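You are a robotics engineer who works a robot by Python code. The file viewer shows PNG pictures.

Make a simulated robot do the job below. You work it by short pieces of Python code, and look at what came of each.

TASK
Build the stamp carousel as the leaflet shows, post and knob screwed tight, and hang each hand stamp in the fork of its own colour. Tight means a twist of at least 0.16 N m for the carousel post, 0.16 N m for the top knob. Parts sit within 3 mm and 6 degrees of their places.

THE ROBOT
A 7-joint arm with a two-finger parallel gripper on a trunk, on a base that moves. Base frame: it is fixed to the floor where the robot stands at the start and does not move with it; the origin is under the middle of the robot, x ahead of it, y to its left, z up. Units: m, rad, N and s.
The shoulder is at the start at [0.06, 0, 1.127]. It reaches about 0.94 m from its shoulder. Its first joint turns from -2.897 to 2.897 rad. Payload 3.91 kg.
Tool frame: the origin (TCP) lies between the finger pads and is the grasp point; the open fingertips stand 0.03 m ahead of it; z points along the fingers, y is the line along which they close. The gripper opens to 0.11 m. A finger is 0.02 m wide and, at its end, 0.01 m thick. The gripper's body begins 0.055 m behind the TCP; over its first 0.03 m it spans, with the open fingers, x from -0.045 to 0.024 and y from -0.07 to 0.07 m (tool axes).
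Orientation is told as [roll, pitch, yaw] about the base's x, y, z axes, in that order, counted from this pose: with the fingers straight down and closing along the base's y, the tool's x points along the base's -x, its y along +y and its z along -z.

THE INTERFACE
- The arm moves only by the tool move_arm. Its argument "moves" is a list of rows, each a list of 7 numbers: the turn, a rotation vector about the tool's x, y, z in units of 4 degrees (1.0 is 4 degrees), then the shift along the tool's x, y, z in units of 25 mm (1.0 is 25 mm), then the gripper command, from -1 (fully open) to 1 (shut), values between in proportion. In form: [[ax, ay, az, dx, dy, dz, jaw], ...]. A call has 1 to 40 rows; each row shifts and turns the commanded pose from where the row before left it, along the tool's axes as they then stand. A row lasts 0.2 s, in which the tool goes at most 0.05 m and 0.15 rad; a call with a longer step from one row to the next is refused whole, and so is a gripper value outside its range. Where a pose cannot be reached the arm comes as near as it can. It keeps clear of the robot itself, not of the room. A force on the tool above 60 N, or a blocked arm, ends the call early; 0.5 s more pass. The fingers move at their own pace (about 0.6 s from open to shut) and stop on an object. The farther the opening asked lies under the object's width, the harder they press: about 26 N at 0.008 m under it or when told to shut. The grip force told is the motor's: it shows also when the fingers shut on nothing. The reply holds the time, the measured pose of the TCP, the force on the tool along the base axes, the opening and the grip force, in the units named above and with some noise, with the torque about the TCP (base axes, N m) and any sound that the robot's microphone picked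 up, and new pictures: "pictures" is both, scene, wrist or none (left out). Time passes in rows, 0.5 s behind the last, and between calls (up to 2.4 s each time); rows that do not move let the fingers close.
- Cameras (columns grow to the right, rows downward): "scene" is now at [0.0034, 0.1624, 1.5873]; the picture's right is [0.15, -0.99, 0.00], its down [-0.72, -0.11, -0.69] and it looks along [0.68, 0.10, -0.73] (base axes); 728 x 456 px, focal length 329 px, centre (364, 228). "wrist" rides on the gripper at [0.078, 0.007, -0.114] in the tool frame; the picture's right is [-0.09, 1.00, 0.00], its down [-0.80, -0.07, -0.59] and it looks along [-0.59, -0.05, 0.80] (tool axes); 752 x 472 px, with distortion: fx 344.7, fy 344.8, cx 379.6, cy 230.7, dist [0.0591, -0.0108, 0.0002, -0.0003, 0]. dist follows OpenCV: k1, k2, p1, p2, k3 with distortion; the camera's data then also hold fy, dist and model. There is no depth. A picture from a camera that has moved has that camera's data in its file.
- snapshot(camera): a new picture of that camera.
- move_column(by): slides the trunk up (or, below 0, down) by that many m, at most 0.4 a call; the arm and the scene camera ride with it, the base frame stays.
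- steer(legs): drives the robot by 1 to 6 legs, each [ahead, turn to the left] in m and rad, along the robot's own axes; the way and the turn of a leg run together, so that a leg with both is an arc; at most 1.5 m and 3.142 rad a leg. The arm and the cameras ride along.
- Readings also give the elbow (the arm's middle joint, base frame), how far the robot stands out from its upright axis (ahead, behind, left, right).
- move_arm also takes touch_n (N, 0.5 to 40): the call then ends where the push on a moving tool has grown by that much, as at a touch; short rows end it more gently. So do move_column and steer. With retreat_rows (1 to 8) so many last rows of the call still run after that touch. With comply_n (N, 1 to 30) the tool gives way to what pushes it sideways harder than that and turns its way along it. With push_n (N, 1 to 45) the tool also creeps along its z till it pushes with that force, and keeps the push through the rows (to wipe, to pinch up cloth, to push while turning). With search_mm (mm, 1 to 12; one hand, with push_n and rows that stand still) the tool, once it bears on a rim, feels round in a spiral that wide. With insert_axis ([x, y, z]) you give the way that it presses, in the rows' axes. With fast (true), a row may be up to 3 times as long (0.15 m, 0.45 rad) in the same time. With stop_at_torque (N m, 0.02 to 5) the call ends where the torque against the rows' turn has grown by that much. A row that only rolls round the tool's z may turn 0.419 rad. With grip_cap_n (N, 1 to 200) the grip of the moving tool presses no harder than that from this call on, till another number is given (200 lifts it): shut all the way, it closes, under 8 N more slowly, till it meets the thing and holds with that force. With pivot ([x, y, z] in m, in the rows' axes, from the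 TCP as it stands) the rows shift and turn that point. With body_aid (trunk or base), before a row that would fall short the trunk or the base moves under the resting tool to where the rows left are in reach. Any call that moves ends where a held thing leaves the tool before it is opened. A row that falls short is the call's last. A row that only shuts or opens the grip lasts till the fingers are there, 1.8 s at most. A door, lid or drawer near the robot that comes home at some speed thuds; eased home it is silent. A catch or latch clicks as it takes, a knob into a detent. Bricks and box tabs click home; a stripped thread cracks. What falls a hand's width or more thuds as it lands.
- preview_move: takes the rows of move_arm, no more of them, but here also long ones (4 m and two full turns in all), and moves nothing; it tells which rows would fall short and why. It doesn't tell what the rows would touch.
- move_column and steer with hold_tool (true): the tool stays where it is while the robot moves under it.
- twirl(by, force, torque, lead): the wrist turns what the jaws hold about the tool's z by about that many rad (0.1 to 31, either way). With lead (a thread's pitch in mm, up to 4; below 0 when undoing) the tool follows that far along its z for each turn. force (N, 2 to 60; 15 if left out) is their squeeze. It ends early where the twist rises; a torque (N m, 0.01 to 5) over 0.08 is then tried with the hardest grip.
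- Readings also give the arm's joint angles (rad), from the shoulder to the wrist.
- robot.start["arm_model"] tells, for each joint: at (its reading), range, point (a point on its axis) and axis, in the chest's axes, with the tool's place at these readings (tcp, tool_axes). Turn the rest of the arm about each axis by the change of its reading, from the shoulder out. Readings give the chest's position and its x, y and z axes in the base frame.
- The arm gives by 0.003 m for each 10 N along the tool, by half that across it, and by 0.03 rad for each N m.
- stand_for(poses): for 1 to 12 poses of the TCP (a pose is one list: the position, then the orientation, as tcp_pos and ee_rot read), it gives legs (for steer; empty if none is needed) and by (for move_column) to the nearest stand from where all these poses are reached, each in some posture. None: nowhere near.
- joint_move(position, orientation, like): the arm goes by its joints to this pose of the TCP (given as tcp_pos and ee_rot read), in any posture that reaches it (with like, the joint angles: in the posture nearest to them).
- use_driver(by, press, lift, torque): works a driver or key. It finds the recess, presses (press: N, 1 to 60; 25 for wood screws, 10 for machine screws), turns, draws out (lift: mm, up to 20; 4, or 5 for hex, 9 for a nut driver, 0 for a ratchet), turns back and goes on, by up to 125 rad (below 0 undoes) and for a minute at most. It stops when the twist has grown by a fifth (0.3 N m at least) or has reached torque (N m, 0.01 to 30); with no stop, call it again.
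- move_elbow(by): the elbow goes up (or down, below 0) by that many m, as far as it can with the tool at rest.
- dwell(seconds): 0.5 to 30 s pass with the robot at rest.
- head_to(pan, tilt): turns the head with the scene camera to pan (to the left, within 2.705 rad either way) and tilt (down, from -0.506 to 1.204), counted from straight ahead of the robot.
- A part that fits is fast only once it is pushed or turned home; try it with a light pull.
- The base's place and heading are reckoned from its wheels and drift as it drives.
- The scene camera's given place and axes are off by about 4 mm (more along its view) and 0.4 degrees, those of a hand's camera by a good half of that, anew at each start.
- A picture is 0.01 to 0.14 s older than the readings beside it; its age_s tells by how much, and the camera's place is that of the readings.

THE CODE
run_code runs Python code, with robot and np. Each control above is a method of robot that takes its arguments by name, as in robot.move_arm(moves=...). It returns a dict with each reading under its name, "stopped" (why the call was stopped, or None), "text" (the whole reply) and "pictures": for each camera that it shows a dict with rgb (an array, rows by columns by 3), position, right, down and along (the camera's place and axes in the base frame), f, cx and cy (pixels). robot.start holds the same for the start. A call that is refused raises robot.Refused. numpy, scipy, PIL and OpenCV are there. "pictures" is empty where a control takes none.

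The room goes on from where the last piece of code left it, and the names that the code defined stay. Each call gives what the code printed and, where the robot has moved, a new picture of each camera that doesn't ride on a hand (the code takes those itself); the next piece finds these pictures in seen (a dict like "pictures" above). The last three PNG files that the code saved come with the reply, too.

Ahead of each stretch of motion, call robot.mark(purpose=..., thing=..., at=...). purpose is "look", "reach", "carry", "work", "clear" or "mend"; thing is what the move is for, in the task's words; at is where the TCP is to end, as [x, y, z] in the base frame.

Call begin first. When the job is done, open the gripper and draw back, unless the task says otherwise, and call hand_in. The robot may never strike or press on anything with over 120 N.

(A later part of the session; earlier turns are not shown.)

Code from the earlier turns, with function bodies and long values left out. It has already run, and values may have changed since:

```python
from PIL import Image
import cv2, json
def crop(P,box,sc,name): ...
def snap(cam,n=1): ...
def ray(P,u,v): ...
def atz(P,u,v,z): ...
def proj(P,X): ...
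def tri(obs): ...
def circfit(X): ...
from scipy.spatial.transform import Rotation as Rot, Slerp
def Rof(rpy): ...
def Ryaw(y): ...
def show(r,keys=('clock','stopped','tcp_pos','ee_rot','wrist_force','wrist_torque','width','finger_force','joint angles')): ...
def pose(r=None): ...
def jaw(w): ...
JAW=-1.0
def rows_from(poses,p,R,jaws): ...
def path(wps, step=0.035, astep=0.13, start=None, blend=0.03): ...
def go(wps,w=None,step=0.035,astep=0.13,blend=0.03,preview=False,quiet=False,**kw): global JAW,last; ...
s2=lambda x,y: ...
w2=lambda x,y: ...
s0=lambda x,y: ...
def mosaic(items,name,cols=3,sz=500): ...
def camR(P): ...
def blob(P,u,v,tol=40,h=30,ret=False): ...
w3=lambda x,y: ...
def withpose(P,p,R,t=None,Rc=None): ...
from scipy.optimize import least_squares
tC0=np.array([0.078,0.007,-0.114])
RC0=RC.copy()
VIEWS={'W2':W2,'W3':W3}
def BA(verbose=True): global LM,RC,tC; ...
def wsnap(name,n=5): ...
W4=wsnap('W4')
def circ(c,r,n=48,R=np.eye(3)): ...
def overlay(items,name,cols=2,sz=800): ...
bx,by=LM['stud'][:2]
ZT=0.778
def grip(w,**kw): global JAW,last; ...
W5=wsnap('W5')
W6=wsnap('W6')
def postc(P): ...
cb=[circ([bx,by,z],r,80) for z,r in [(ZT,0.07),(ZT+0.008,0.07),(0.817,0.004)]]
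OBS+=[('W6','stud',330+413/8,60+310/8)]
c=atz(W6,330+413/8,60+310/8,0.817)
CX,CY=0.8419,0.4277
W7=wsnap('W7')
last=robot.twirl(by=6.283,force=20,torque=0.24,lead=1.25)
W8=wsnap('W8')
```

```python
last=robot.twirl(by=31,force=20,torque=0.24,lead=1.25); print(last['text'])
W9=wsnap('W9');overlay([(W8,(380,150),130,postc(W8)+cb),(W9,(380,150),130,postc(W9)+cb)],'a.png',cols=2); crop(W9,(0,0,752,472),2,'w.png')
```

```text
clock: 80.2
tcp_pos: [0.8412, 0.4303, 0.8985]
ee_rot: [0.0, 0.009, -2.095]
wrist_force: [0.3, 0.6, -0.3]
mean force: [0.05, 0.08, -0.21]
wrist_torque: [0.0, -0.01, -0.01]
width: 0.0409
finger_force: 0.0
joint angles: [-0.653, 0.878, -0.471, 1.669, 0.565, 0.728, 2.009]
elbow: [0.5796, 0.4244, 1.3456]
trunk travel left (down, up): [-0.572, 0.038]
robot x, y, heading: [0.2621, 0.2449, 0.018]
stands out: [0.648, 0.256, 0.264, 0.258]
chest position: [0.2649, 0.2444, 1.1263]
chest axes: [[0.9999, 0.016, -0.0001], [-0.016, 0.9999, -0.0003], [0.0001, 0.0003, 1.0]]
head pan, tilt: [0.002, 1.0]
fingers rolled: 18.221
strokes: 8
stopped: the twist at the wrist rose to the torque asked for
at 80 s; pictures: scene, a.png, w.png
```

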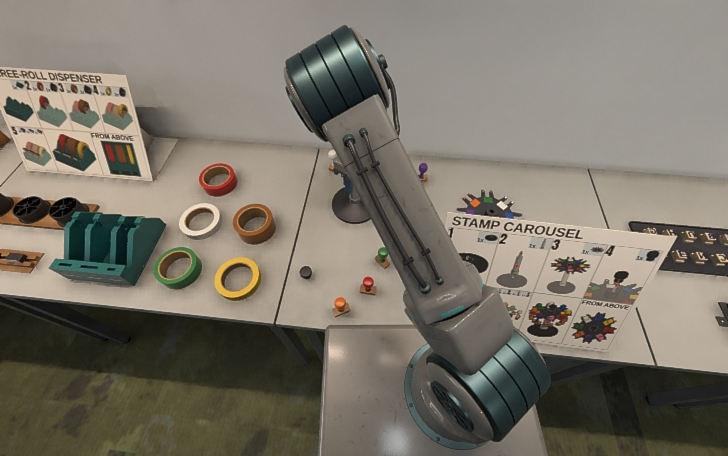

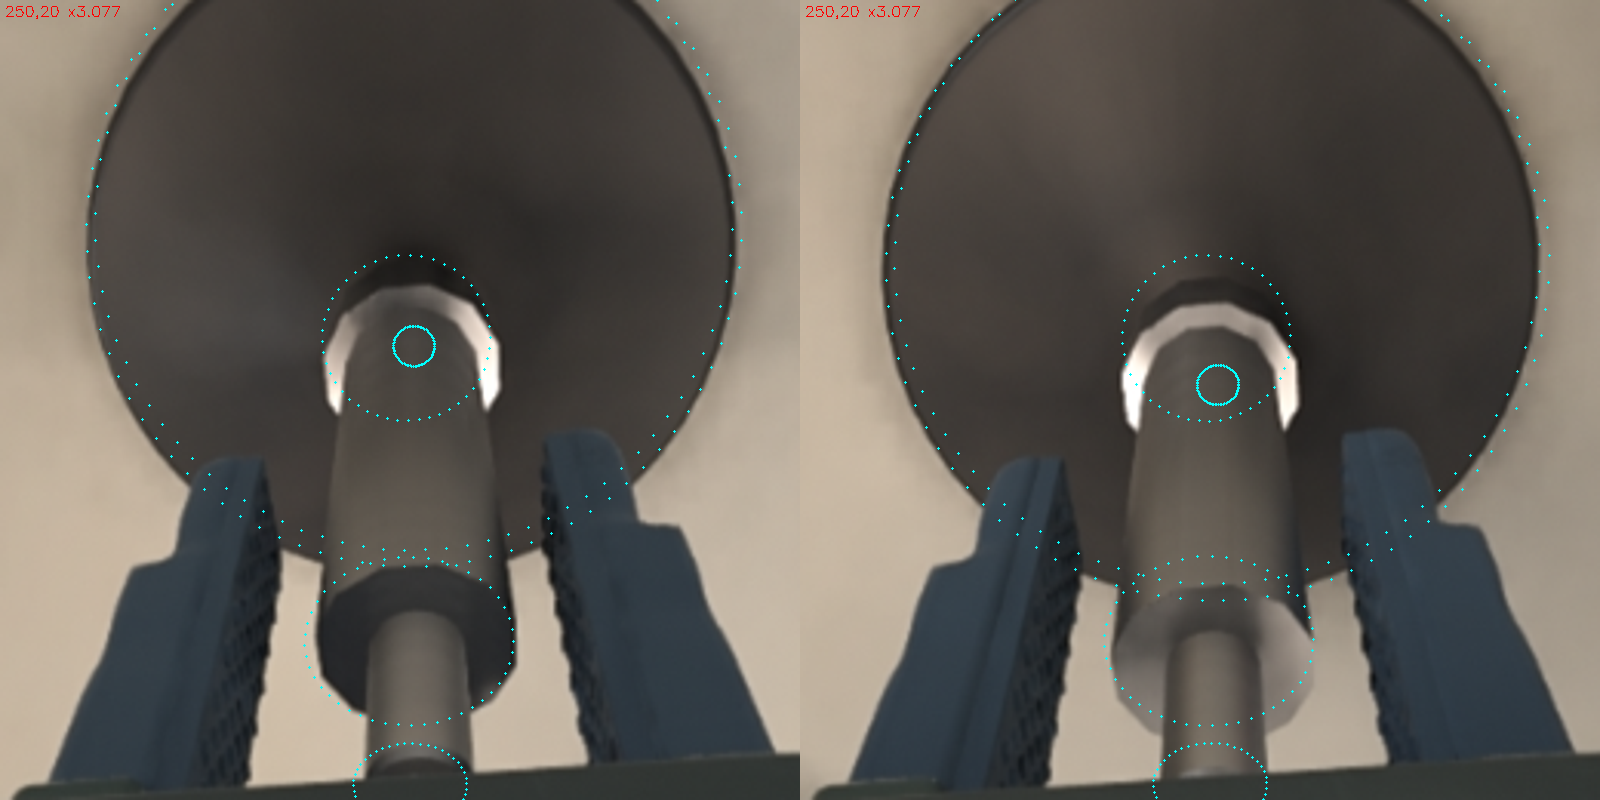

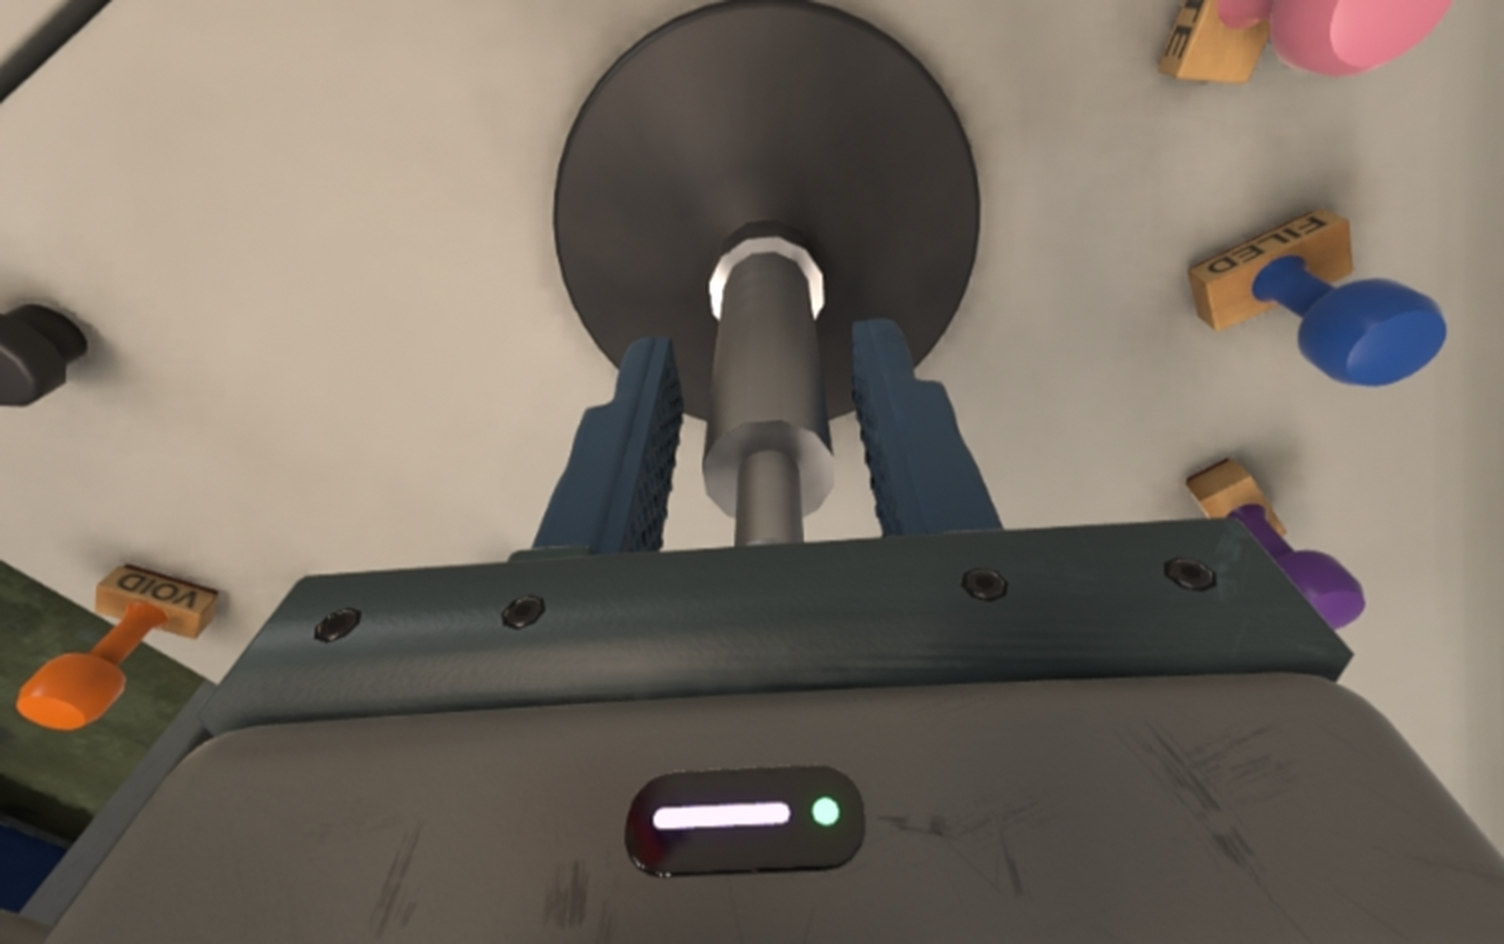

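```python
robot.mark(purpose='clear',thing='carousel post',at=[0.841,0.430,0.995])
go([([0.8412,0.4303,0.995],None)],w=0.06,step=0.045)
W10=wsnap('W10')
robot.mark(purpose='reach',thing='carousel wheel with the forks',at=[0.806,0.0365,0.815])
wp=[([0.825,0.25,0.99],Ryaw(np.radians(-105))),([0.808,0.06,0.94],Ryaw(np.radians(-92))),([0.806,0.0365,0.875],Ryaw(np.radians(-90)))]
go(wp,step=0.045,blend=0.05,preview=True)
go(wp,step=0.045,blend=0.05)
W11=wsnap('W11'); crop(W10,(0,0,752,472),2,'a.png'); crop(W11,(0,0,752,472),2,'w.png')
```

```text
{'clock': 81.3, 'stopped': None, 'tcp_pos': [0.8398, 0.4291, 0.9972], 'ee_rot': [0.0, 0.009, -2.095], 'wrist_force': [0.3, -0.1, -0.3], 'wrist_torque': [-0.02, 0.0, -0.02], 'width': 0.0597, 'finger_force': 0.0, 'joint angles': [-0.712, 0.717, -0.56, 1.655, 0.473, 0.899, 2.075]}
["joints allow a turn about the tool's z of: [1.396, -6.109]"]
11 every row is in reach
{'clock': 84.0, 'stopped': None, 'tcp_pos': [0.8066, 0.0381, 0.8741], 'ee_rot': [0.002, 0.003, -1.571], 'wrist_force': [-0.2, -0.9, 0.2], 'wrist_torque': [-0.03, 0.0, -0.01], 'width': 0.0597, 'finger_force': 0.1, 'joint angles': [0.18, 0.859, -0.333, 1.752, 0.454, 0.606, 0.803]}
["joints allow a turn about the tool's z of: [2.618, -5.061]"]
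at 84 s; pictures: scene, a.png, w.png
```

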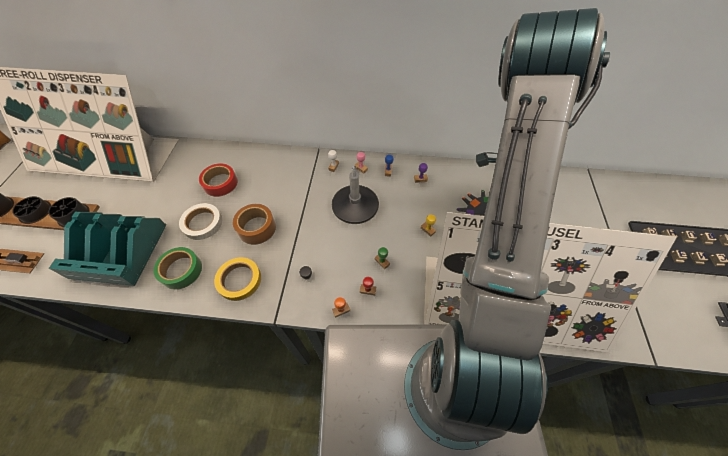

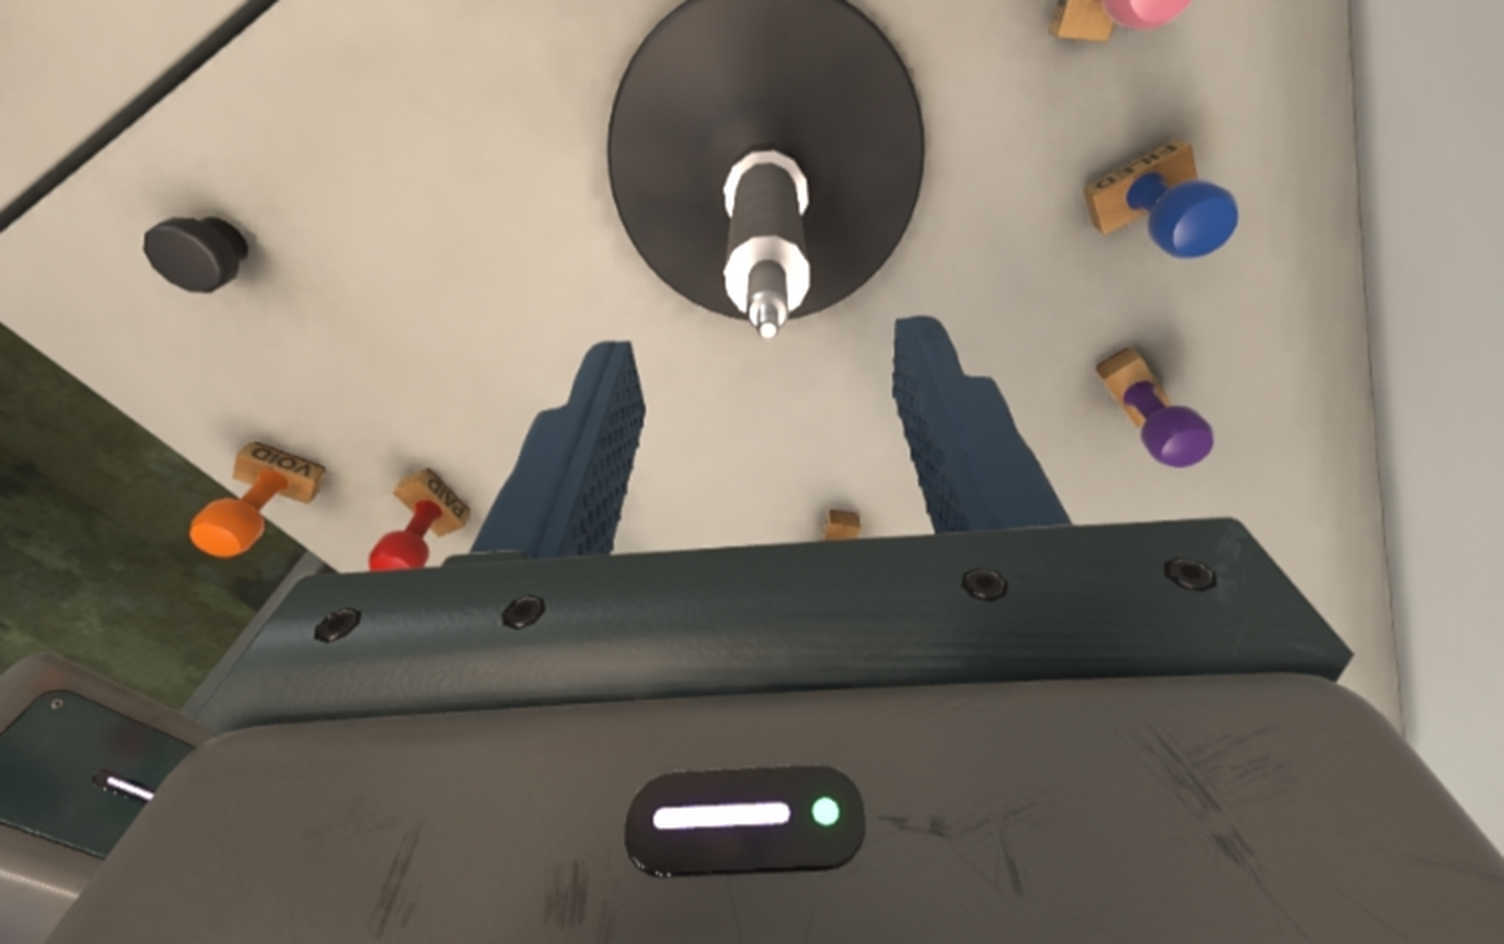

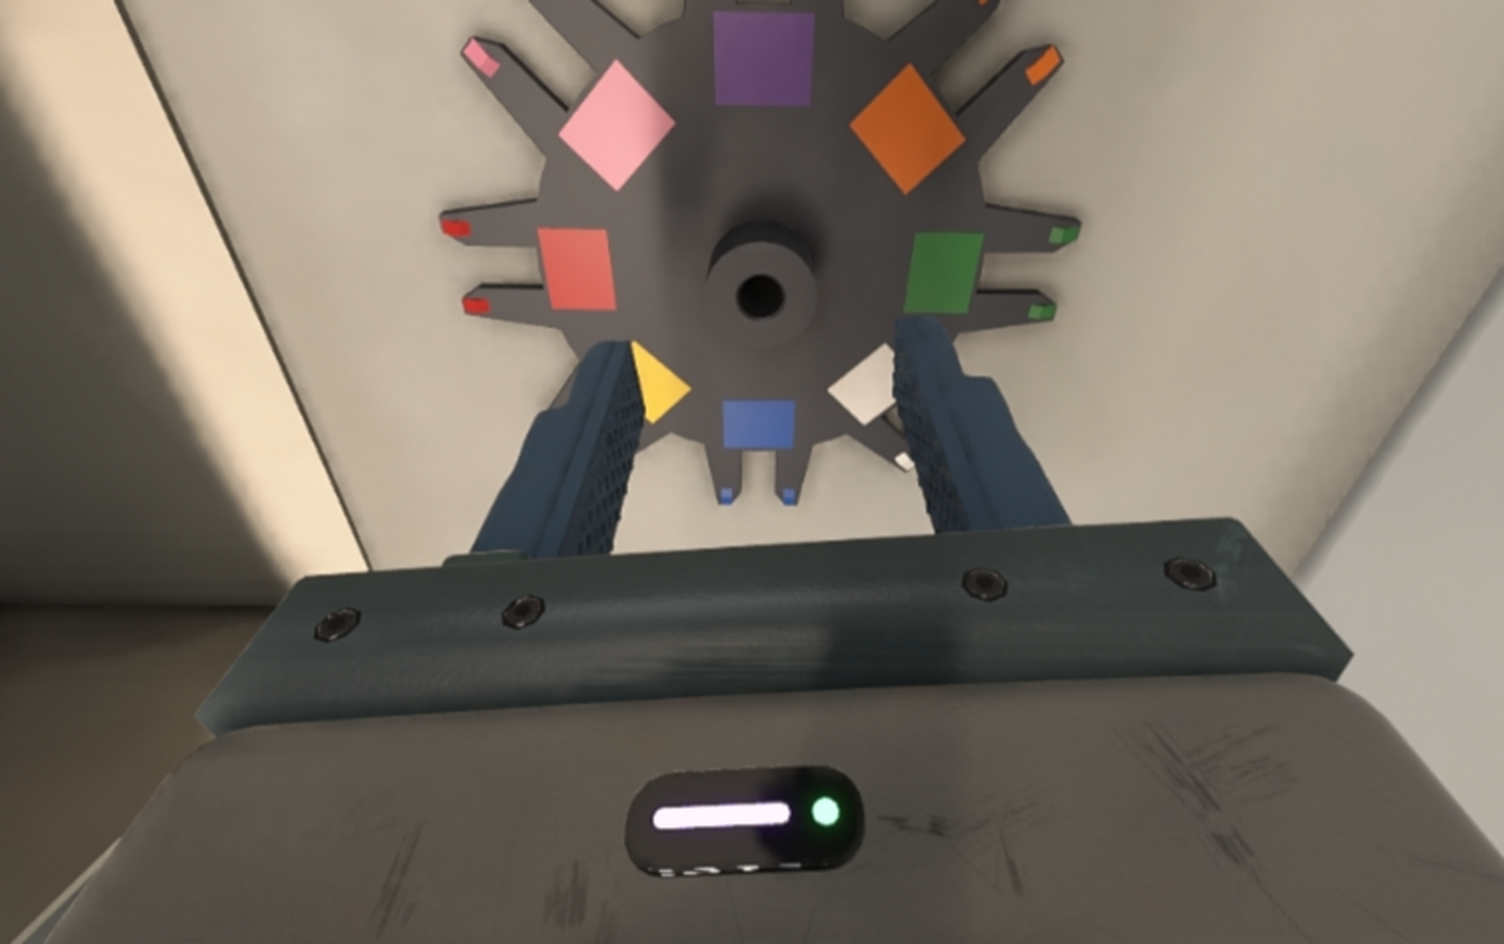

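```python
def diagc(q):
    h=[np.r_[np.array(p)/2,1] for p in q]; x=np.cross(np.cross(h[0],h[2]),np.cross(h[1],h[3])); return tuple(x[:2]/x[2])
Q={'purple':[(713,11),(815,13),(811,106),(716,104)],'orange':[(910,63),(966,139),(906,194),(850,126)],'green':[(916,232),(984,234),(968,313),(904,313)],'pink':[(617,59),(676,123),(617,191),(558,134)],'red':[(538,228),(607,229),(616,310),(551,309)],'blue':[(723,400),(795,401),(793,449),(724,448)]}
OBS+=[('W11','p_'+k,*diagc(q)) for k,q in Q.items()]+[('W11','hole',*blob(W11,380,148,50)[1:])]
BA()
for k,P in VIEWS.items():
    if 'given' in P:
        p,R=P['pose']; print(k,(P['given'][0]-p-R@tC0)*1000,(R.T@(P['given'][0]-p)-tC0)*1000,Rot.from_matrix(P['given'][1]@(R@RC0).T).as_rotvec()*1000)
def ortho(P,c,z,h,res=0.0002,ang=0):
    n=int(2*h/res); g=(np.arange(n)+.5)*res-h; A,B=np.meshgrid(g,-g); ca,sa=np.cos(ang),np.sin(ang)
    X=np.c_[(c[0]+ca*A-sa*B).ravel(),(c[1]+sa*A+ca*B).ravel(),np.full(n*n,z)]; uv=(proj(P,X)-.5).reshape(n,n,2).astype(np.float32)
    im=cv2.remap(P['rgb'],uv[...,0],uv[...,1],cv2.INTER_CUBIC)
    for a in np.arange(-int(h/0.01),int(h/0.01)+1):
        for b in np.arange(-int(h/0.01),int(h/0.01)+1): cv2.circle(im,(int(n/2+a*0.01/res),int(n/2+b*0.01/res)),3 if a==b==0 else 1,(0,255,255),-1)
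    return im
Image.fromarray(ortho(W11,LM['hole'],0.782,0.105,0.00015,np.radians(-5.6))).save('a.png')
mosaic([(W10,(383,125),55),(W9,(660,150),70),(W10,(580,100),45),(W4,(100,243),55),(W10,(98,127),35),(W9,(58,325),55)],'b.png',sz=600)
```

```text
cal [ 0.0736 -1.1559  0.2373  1.8007  1.7285  1.1419  0.0352 -0.0146] sd [0.2577 0.2015 0.5268 1.043  1.4795 0.8414 0.0744 0.4852] rms px 0.11009839710570302
{'hole': [0.8057, 0.0368, 0.7998], 'p_blue': [0.8001, -0.0185, 0.7818], 'p_green': [0.8616, 0.0311, 0.7813], 'p_orange': [0.8491, 0.072, 0.7811], 'p_pink': [0.7703, 0.0801, 0.7817], 'p_purple': [0.8114, 0.0924, 0.7814], 'p_red': [0.75, 0.0425, 0.7818], 'p_white': [0.841, -0.0062, 0.7816], 'p_yellow': [0.7625, 0.0015, 0.7817], 'sh': [0.6695, 0.4587, 0.8827], 'stud': [0.8417, 0.4278, 0.8169]}
[]
W4 [ 0.5059  0.1889 -0.8558] [-0.5085  0.1864  0.8548] [-0.6339  2.8023 -1.5448]
W5 [ 0.669   0.4707 -0.8437] [-0.663   0.4703  0.8487] [-0.1684  3.5074 -1.2545]
W6 [-0.4714 -0.1246  0.3736] [ 0.472  -0.1268 -0.372 ] [-0.706   1.2421  2.0764]
W7 [-0.5117 -0.4796 -1.1009] [ 0.5185 -0.4793  1.0978] [-0.2923 -0.4284  1.4829]
W8 [-0.2568 -1.0791 -2.0077] [-0.2466  1.0851  2.0058] [-2.2301 -1.064  -0.7022]
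W9 [-0.7858 -1.3318  1.4026] [-1.5336 -0.0137 -1.4165] [ 1.0964 -0.0732  1.2756]
W10 [-0.7858 -1.1318 -0.2974] [-1.3757 -0.1138  0.285 ] [ 1.0848  0.6493 -0.2732]
W11 [-0.6878 -1.0562  0.5527] [-1.0547 -0.6865 -0.5573] [-3.7141 -1.2022  0.1406]
at 84 s; pictures: a.png, b.png
```

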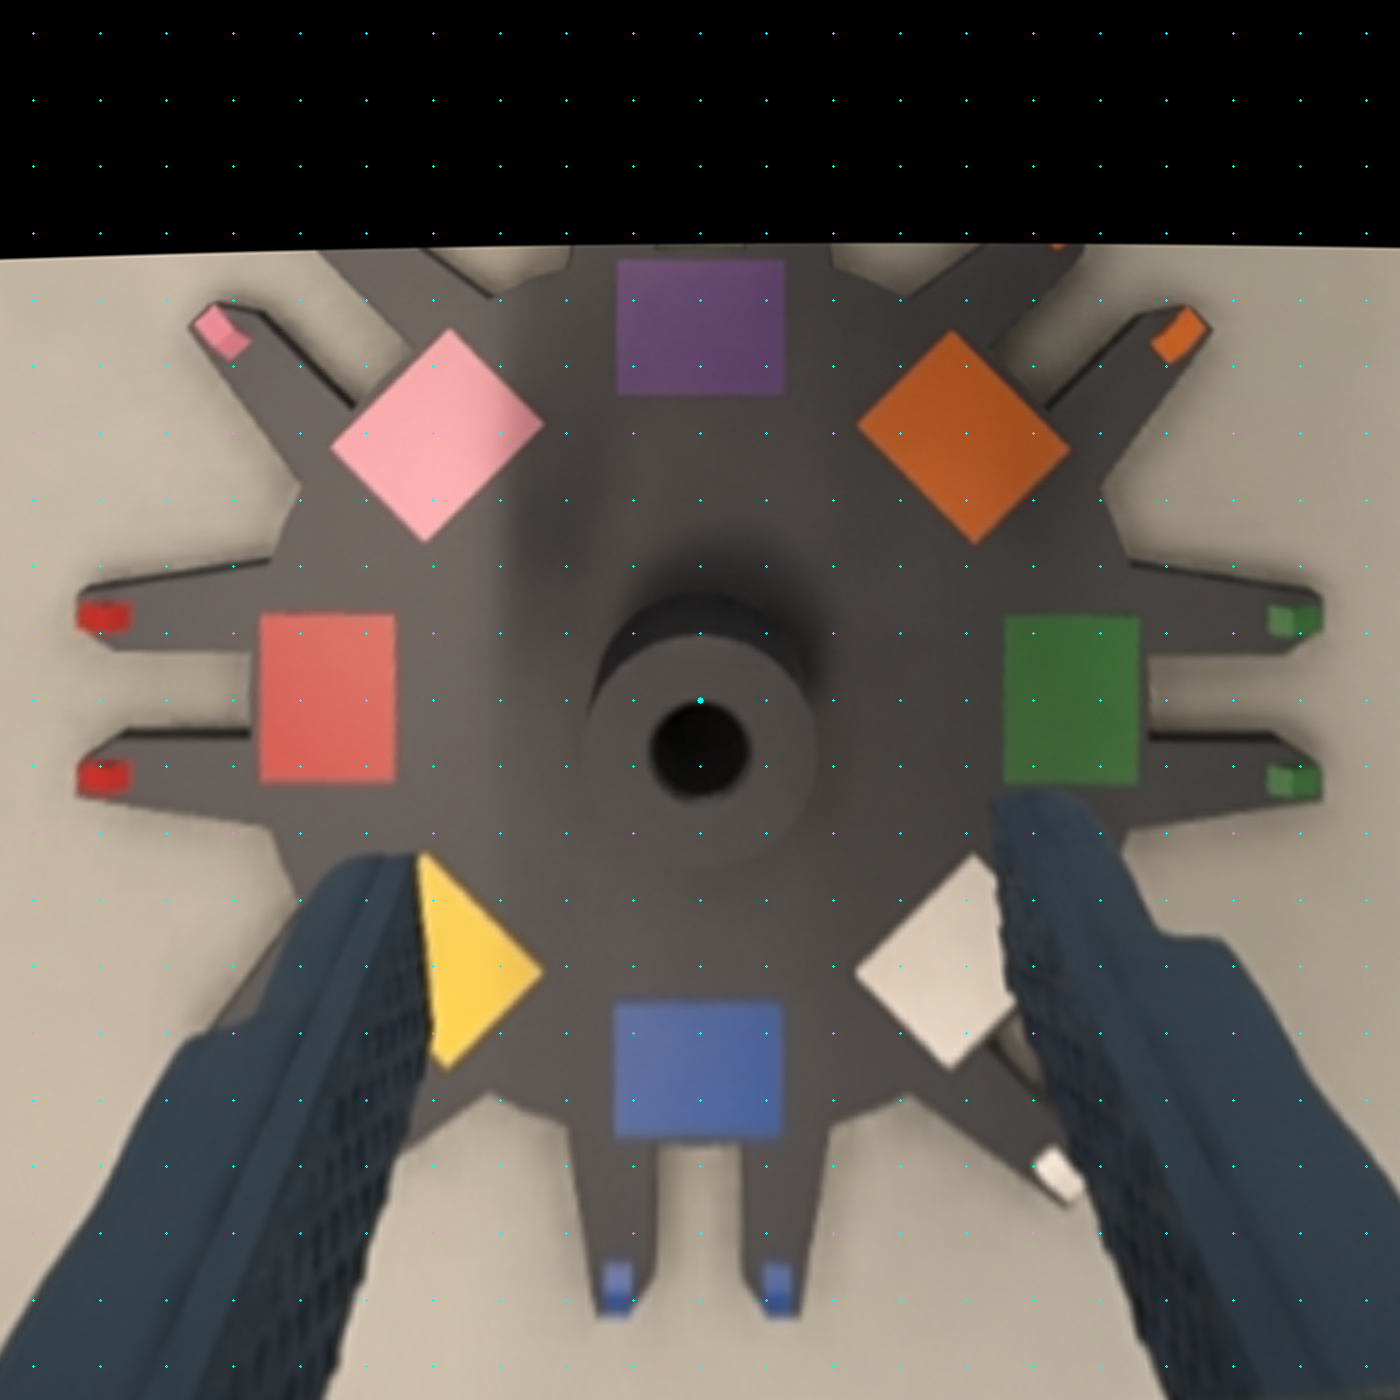

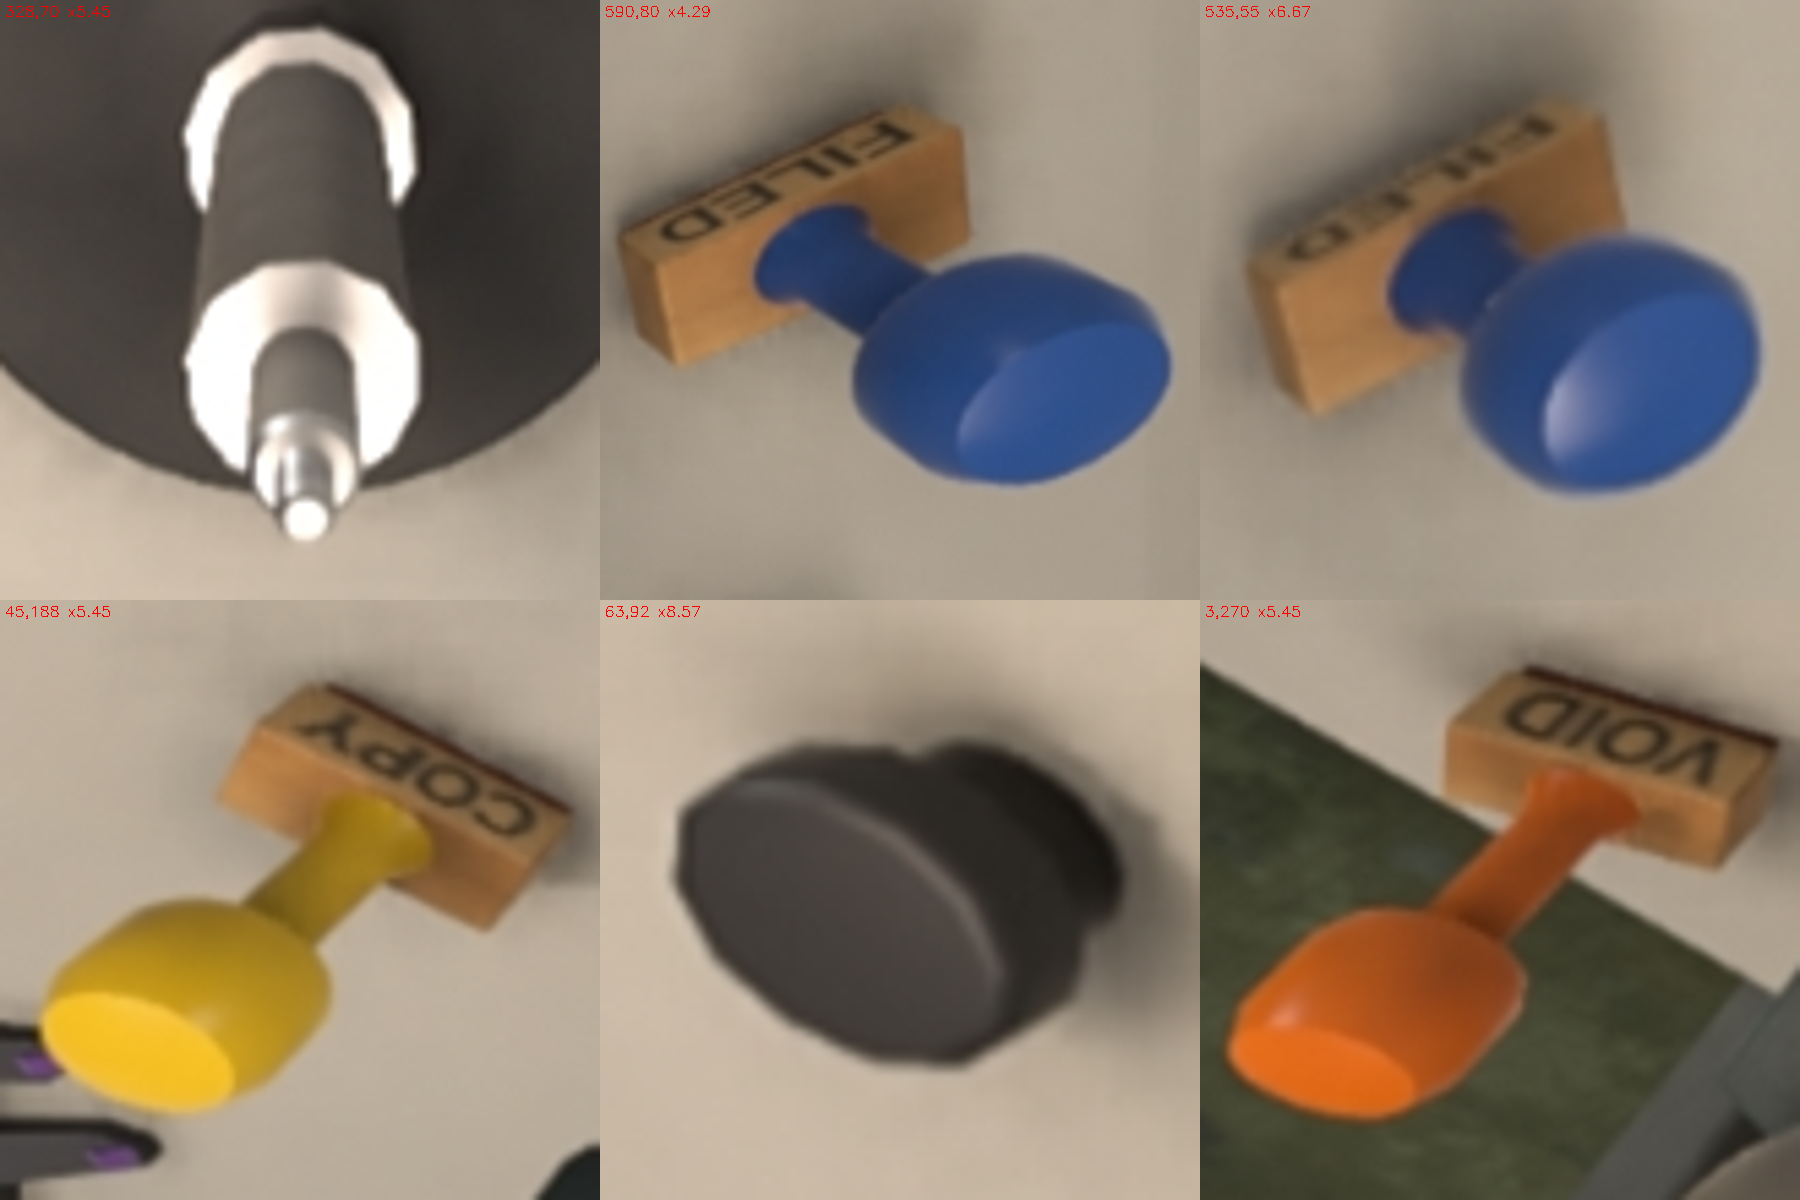

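```python
def fuse(P):
    p,R=P['pose']; Rg=P['given'][1]@RC0.T; Rm=Rot.from_matrix([R,Rg]).mean().as_matrix(); pg=P['given'][0]-Rg@tC0
    P['pose']=((p+pg)/2,Rm); P.update(withpose(P,*P['pose']))
for k,P in VIEWS.items():
    if 'given' in P: fuse(P)
def pose(r=None):
    r=r or last
    return r['fused'] if 'fused' in r else (np.array(r['tcp_pos']),Rof(r['ee_rot']))
def wsnap(name,n=5):
    P=snap('wrist',n); P['given']=(P['position'].copy(),camR(P)); P['pose']=(np.array(last['tcp_pos']),Rof(last['ee_rot'])); fuse(P); last['fused']=P['pose']; VIEWS[name]=P; return P
last['fused']=W11['pose']
BA()
print(atz(W10,328+306/5.4545,70+519/5.4545,0.945),atz(W10,328+303/5.4545,70+380/5.4545,0.9085))
def edgefit(P,c,r,z,a0=0,a1=360,span=0.006,sign=1,n=90):
    g=cv2.GaussianBlur(P['rgb'].astype(np.float32).mean(2),(0,0),0.7); pts=[]
    for a in np.radians(np.linspace(a0,a1,n)):
        rr=np.linspace(r-span,r+span,61); X=np.c_[c[0]+rr*np.cos(a),c[1]+rr*np.sin(a),0*rr+z]; uv=(proj(P,X)-.5).astype(np.float32)
        if uv.min()<1 or uv[:,0].max()>750 or uv[:,1].max()>470: continue
        d=sign*np.gradient(cv2.remap(g,uv[None,:,0],uv[None,:,1],cv2.INTER_CUBIC)[0]); i=d.argmax()
        if d[i]>3: pts.append(X[i])
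    pts=np.array(pts)
    for _ in range(5):
        cc,rr=circfit(pts); e=abs(np.linalg.norm(pts[:,:2]-cc,axis=1)-rr); pts=pts[e<max(2.2*e.std(),0.0004)]
    return cc,rr,len(pts)
for P in (W6,W7,W8,W9,W10): print(edgefit(P,[0.841,0.429],0.07,0.781))
hub=atz(W11,*blob(W11,380,148,50)[1:],LM['hole'][2]); print(hub)
go([([hub[0],hub[1],0.8145],Ryaw(np.radians(-90)))],w=0.046,step=0.025)
grip(0); W12=wsnap('W12')
robot.mark(purpose='carry',thing='carousel wheel with the forks',at=[0.841,0.429,0.945])
go([([0.812,0.045,0.93],Ryaw(np.radians(-80))),([0.83,0.20,1.005],Ryaw(np.radians(-40))),([0.835,0.29,1.01],Ryaw(np.radians(-25)))],step=0.04,blend=0.04)
W13=wsnap('W13'); crop(W12,(0,0,752,472),2,'a.png'); crop(W13,(0,0,752,472),2,'w.png')
```

```text
cal [-0.0245 -0.8426  0.1909  3.5512  2.4252  1.6967  0.033  -0.0116] sd [0.2577 0.2016 0.5268 1.0437 1.4795 0.8414 0.0744 0.4852] rms px 0.10593949439878131
{'hole': [0.8054, 0.036, 0.7999], 'p_blue': [0.7997, -0.0193, 0.7821], 'p_green': [0.8613, 0.0302, 0.7814], 'p_orange': [0.8489, 0.0711, 0.781], 'p_pink': [0.77, 0.0793, 0.7818], 'p_purple': [0.8111, 0.0916, 0.7812], 'p_red': [0.7496, 0.0417, 0.782], 'p_white': [0.8406, -0.007, 0.7819], 'p_yellow': [0.7621, 0.0008, 0.782], 'sh': [0.6696, 0.4585, 0.8819], 'stud': [0.8417, 0.4274, 0.8161]}
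[]
[0.8396 0.4275 0.945 ] [0.8393 0.4273 0.9085]
(array([0.8424, 0.4274]), np.float64(0.07092791529553083), 50)
(array([0.8435, 0.4274]), np.float64(0.07136003524630621), 54)
(array([0.8377, 0.4277]), np.float64(0.07116378192094114), 51)
(array([0.839 , 0.4261]), np.float64(0.07113225804421411), 55)
(array([0.8389, 0.4267]), np.float64(0.07084190743109585), 58)
[0.8053 0.0359 0.7999]
{'clock': 85.3, 'stopped': None, 'tcp_pos': [0.8056, 0.0355, 0.8151], 'ee_rot': [0.002, 0.003, -1.571], 'wrist_force': [0.1, 0.1, 0.3], 'wrist_torque': [0.0, 0.02, 0.01], 'width': 0.0457, 'finger_force': 0.3, 'joint angles': [0.223, 0.979, -0.279, 1.717, 0.49, 0.513, 0.77]}
["joints allow a turn about the tool's z of: [2.618, -5.061]"]
{'clock': 86.2, 'stopped': None, 'tcp_pos': [0.8053, 0.0354, 0.8153], 'ee_rot': [0.001, 0.001, -1.571], 'wrist_force': [0.5, -0.4, 3.6], 'wrist_torque': [0.12, 0.24, -0.02], 'width': 0.0312, 'finger_force': 25.7, 'joint angles': [0.222, 0.979, -0.281, 1.717, 0.489, 0.515, 0.771]}
{'clock': 89.2, 'stopped': None, 'tcp_pos': [0.835, 0.2912, 1.0064], 'ee_rot': [-0.003, 0.001, -0.435], 'wrist_force': [0.2, 0.0, -0.7], 'wrist_torque': [0.0, -0.01, 0.0], 'width': 0.0312, 'finger_force': 26.3, 'joint angles': [-0.175, 0.567, -0.136, 1.773, 0.099, 0.812, 0.442]}
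["joints allow a turn about the tool's z of: [3.316, -4.363]"]
at 89 s; pictures: scene, a.png, w.png
```

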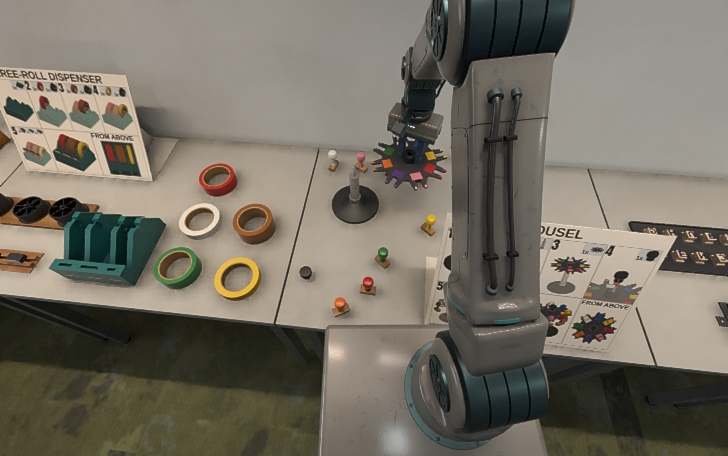

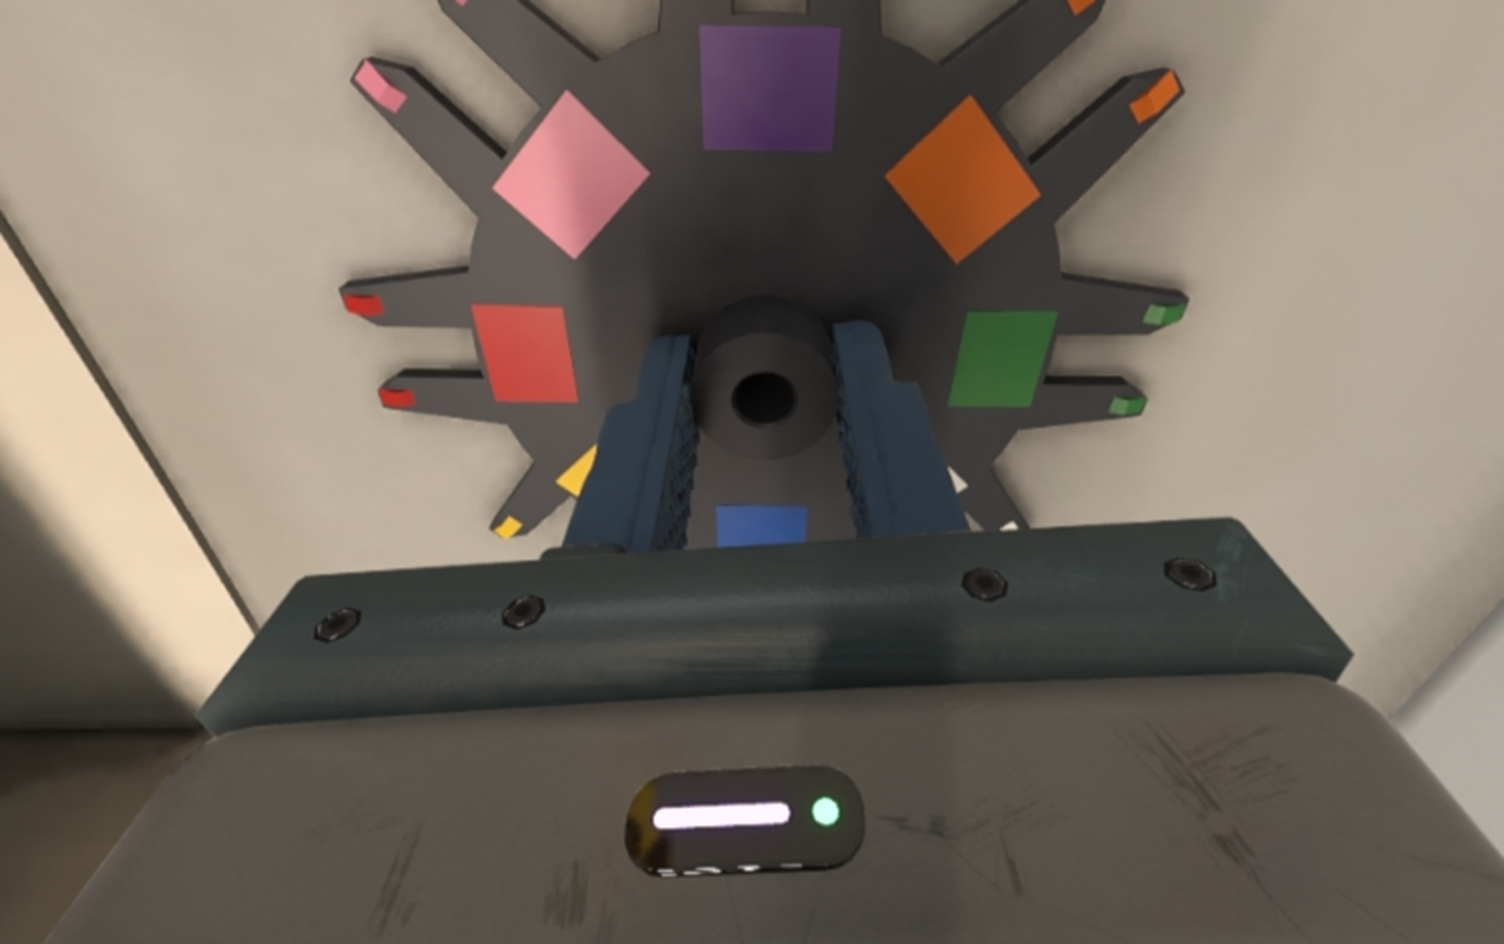

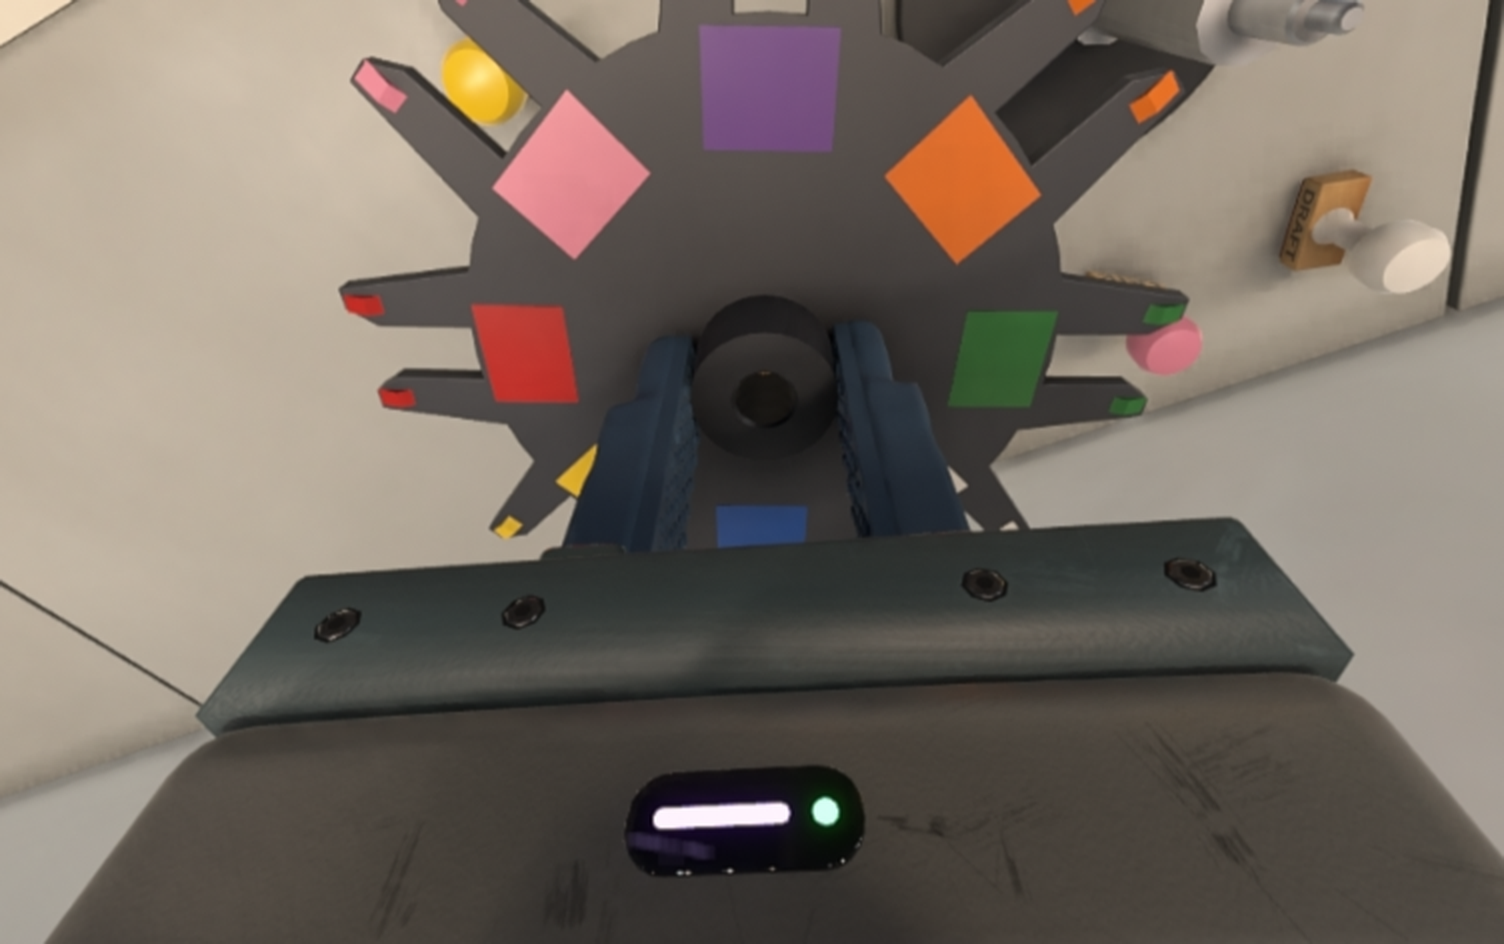

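```python
mosaic([(W13,(650,40),45)],'b.png',cols=1,sz=900)
ANG={'blue':0,'white':45,'green':90,'orange':135,'purple':180,'pink':225,'red':270,'yellow':315}
def wheel_edges():
    pts=[];nr=[];nm=[]
    for k,a in ANG.items():
        a=np.radians(a); e=np.array([np.cos(a),np.sin(a),0]); t=np.array([-np.sin(a),np.cos(a),0])
        for s in np.linspace(-0.8,0.8,7):
            for q,n in [(e*0.0457+t*s*0.0126,-e),(e*(0.0558+s*0.0101)+t*0.0126,t),(e*(0.0558+s*0.0101)-t*0.0126,-t),(e*0.0659+t*s*0.0126,e)]:
                pts.append(q);nr.append(n);nm.append(k)
    return np.array(pts),np.array(nr),nm
WE,WN,WNM=wheel_edges()
def wR(x): return Rot.from_rotvec([x[4],x[5],0]).as_matrix()@Rot.from_euler('z',x[3]).as_matrix()
def fitwheel(P,x0,sig=(0.01,0.01,0.003,0.3,0.02,0.02),spans=(10,5,2.5,2.5),quiet=False):
    x=np.array(x0,float); im=P['rgb'].astype(np.float32)
    for sp in spans:
        X=WE@wR(x).T+x[:3]; uv=proj(P,X); T=np.cross(WN,[0,0,1])@wR(x).T; tt=proj(P,X+T*1e-4)-uv; n=np.c_[-tt[:,1],tt[:,0]]; n/=np.linalg.norm(n,axis=1)[:,None]
        n*=np.sign(((proj(P,X+WN@wR(x).T*1e-4)-uv)*n).sum(1))[:,None]
        s=np.arange(-sp-2,sp+2.01,0.25); q=(uv[:,None]+n[:,None]*s[None,:,None]-.5).astype(np.float32)
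        C=cv2.remap(im,q[...,0],q[...,1],cv2.INTER_LINEAR); V=C.max(2); sat=V-C.min(2)
        g=(V[:,:-6]-V[:,6:])[:,5:-5]; out_ok=((V<135)&(V>25)&(sat<32))[:,16:]; g=g*out_ok; i=g.argmax(1); gi=g.max(1)
        off=np.array([ (lambda lo,hi:(s[8:-8][lo:hi]*np.maximum(g[j,lo:hi]-0.6*gi[j],1e-6)).sum()/np.maximum(g[j,lo:hi]-0.6*gi[j],1e-6).sum())(max(0,i[j]-5),i[j]+6) for j in range(len(i))])
        ok=(gi>14)&(uv[:,0]>3)&(uv[:,0]<P['rgb'].shape[1]-3)&(uv[:,1]>3)&(uv[:,1]<P['rgb'].shape[0]-3); tg=uv+n*off[:,None]
        f=lambda y:np.r_[((proj(P,WE[ok]@wR(y).T+y[:3])-tg[ok])*n[ok]).sum(1)/0.5,(y-x0)/np.array(sig)*2]
        r=least_squares(f,x,loss='cauchy',f_scale=max(1,sp/2),x_scale=0.001); x=r.x
    if not quiet: print('wheel',x[:3],np.degrees(x[3:]),'n',ok.sum(),'inl',(abs(r.fun[:-6])<1.5).sum())
    return x
def wheelcurves(x): return [WE@wR(x).T+x[:3]]
p,R=W13['pose']; xw=fitwheel(W13,[p[0],p[1],p[2]-0.033,np.radians(-95.6+65),0,0]); print('in tool',R.T@(xw[:3]-p),R.T@wR(xw)[:,2])
p2,R2=W12['pose']; x2=fitwheel(W12,[p2[0],p2[1],p2[2]-0.033,np.radians(-95.6),0,0]); print(W12['pose'][0],W13['pose'][0])
x2=fitwheel(W11,x2)
overlay([(W13,(380,150),240,wheelcurves(xw))],'a.png',cols=1,sz=1000)
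print(tri([(W10,328+306/5.4545,70+519/5.4545),(W13,1352/2,18/2)]))
```

```text
wheel [0.8355 0.2906 0.974 ] [-30.7347  -0.0717   0.3399] n 171 inl 170
in tool [ 0.0005 -0.0001  0.0327] [-0.0034  0.0008 -1.    ]
wheel [0.8051 0.0355 0.7825] [-95.7893   0.2333   0.0772] n 170 inl 170
[0.8052 0.0349 0.8152] [0.8361 0.2906 1.0067]
wheel [0.8053 0.0361 0.7822] [-95.7815   0.1521   0.0955] n 206 inl 203
(array([0.8406, 0.4272, 0.9458]), [array([1.9, 0. ]), array([ 1.6, -3. ])])
at 89 s; pictures: b.png, a.png
```

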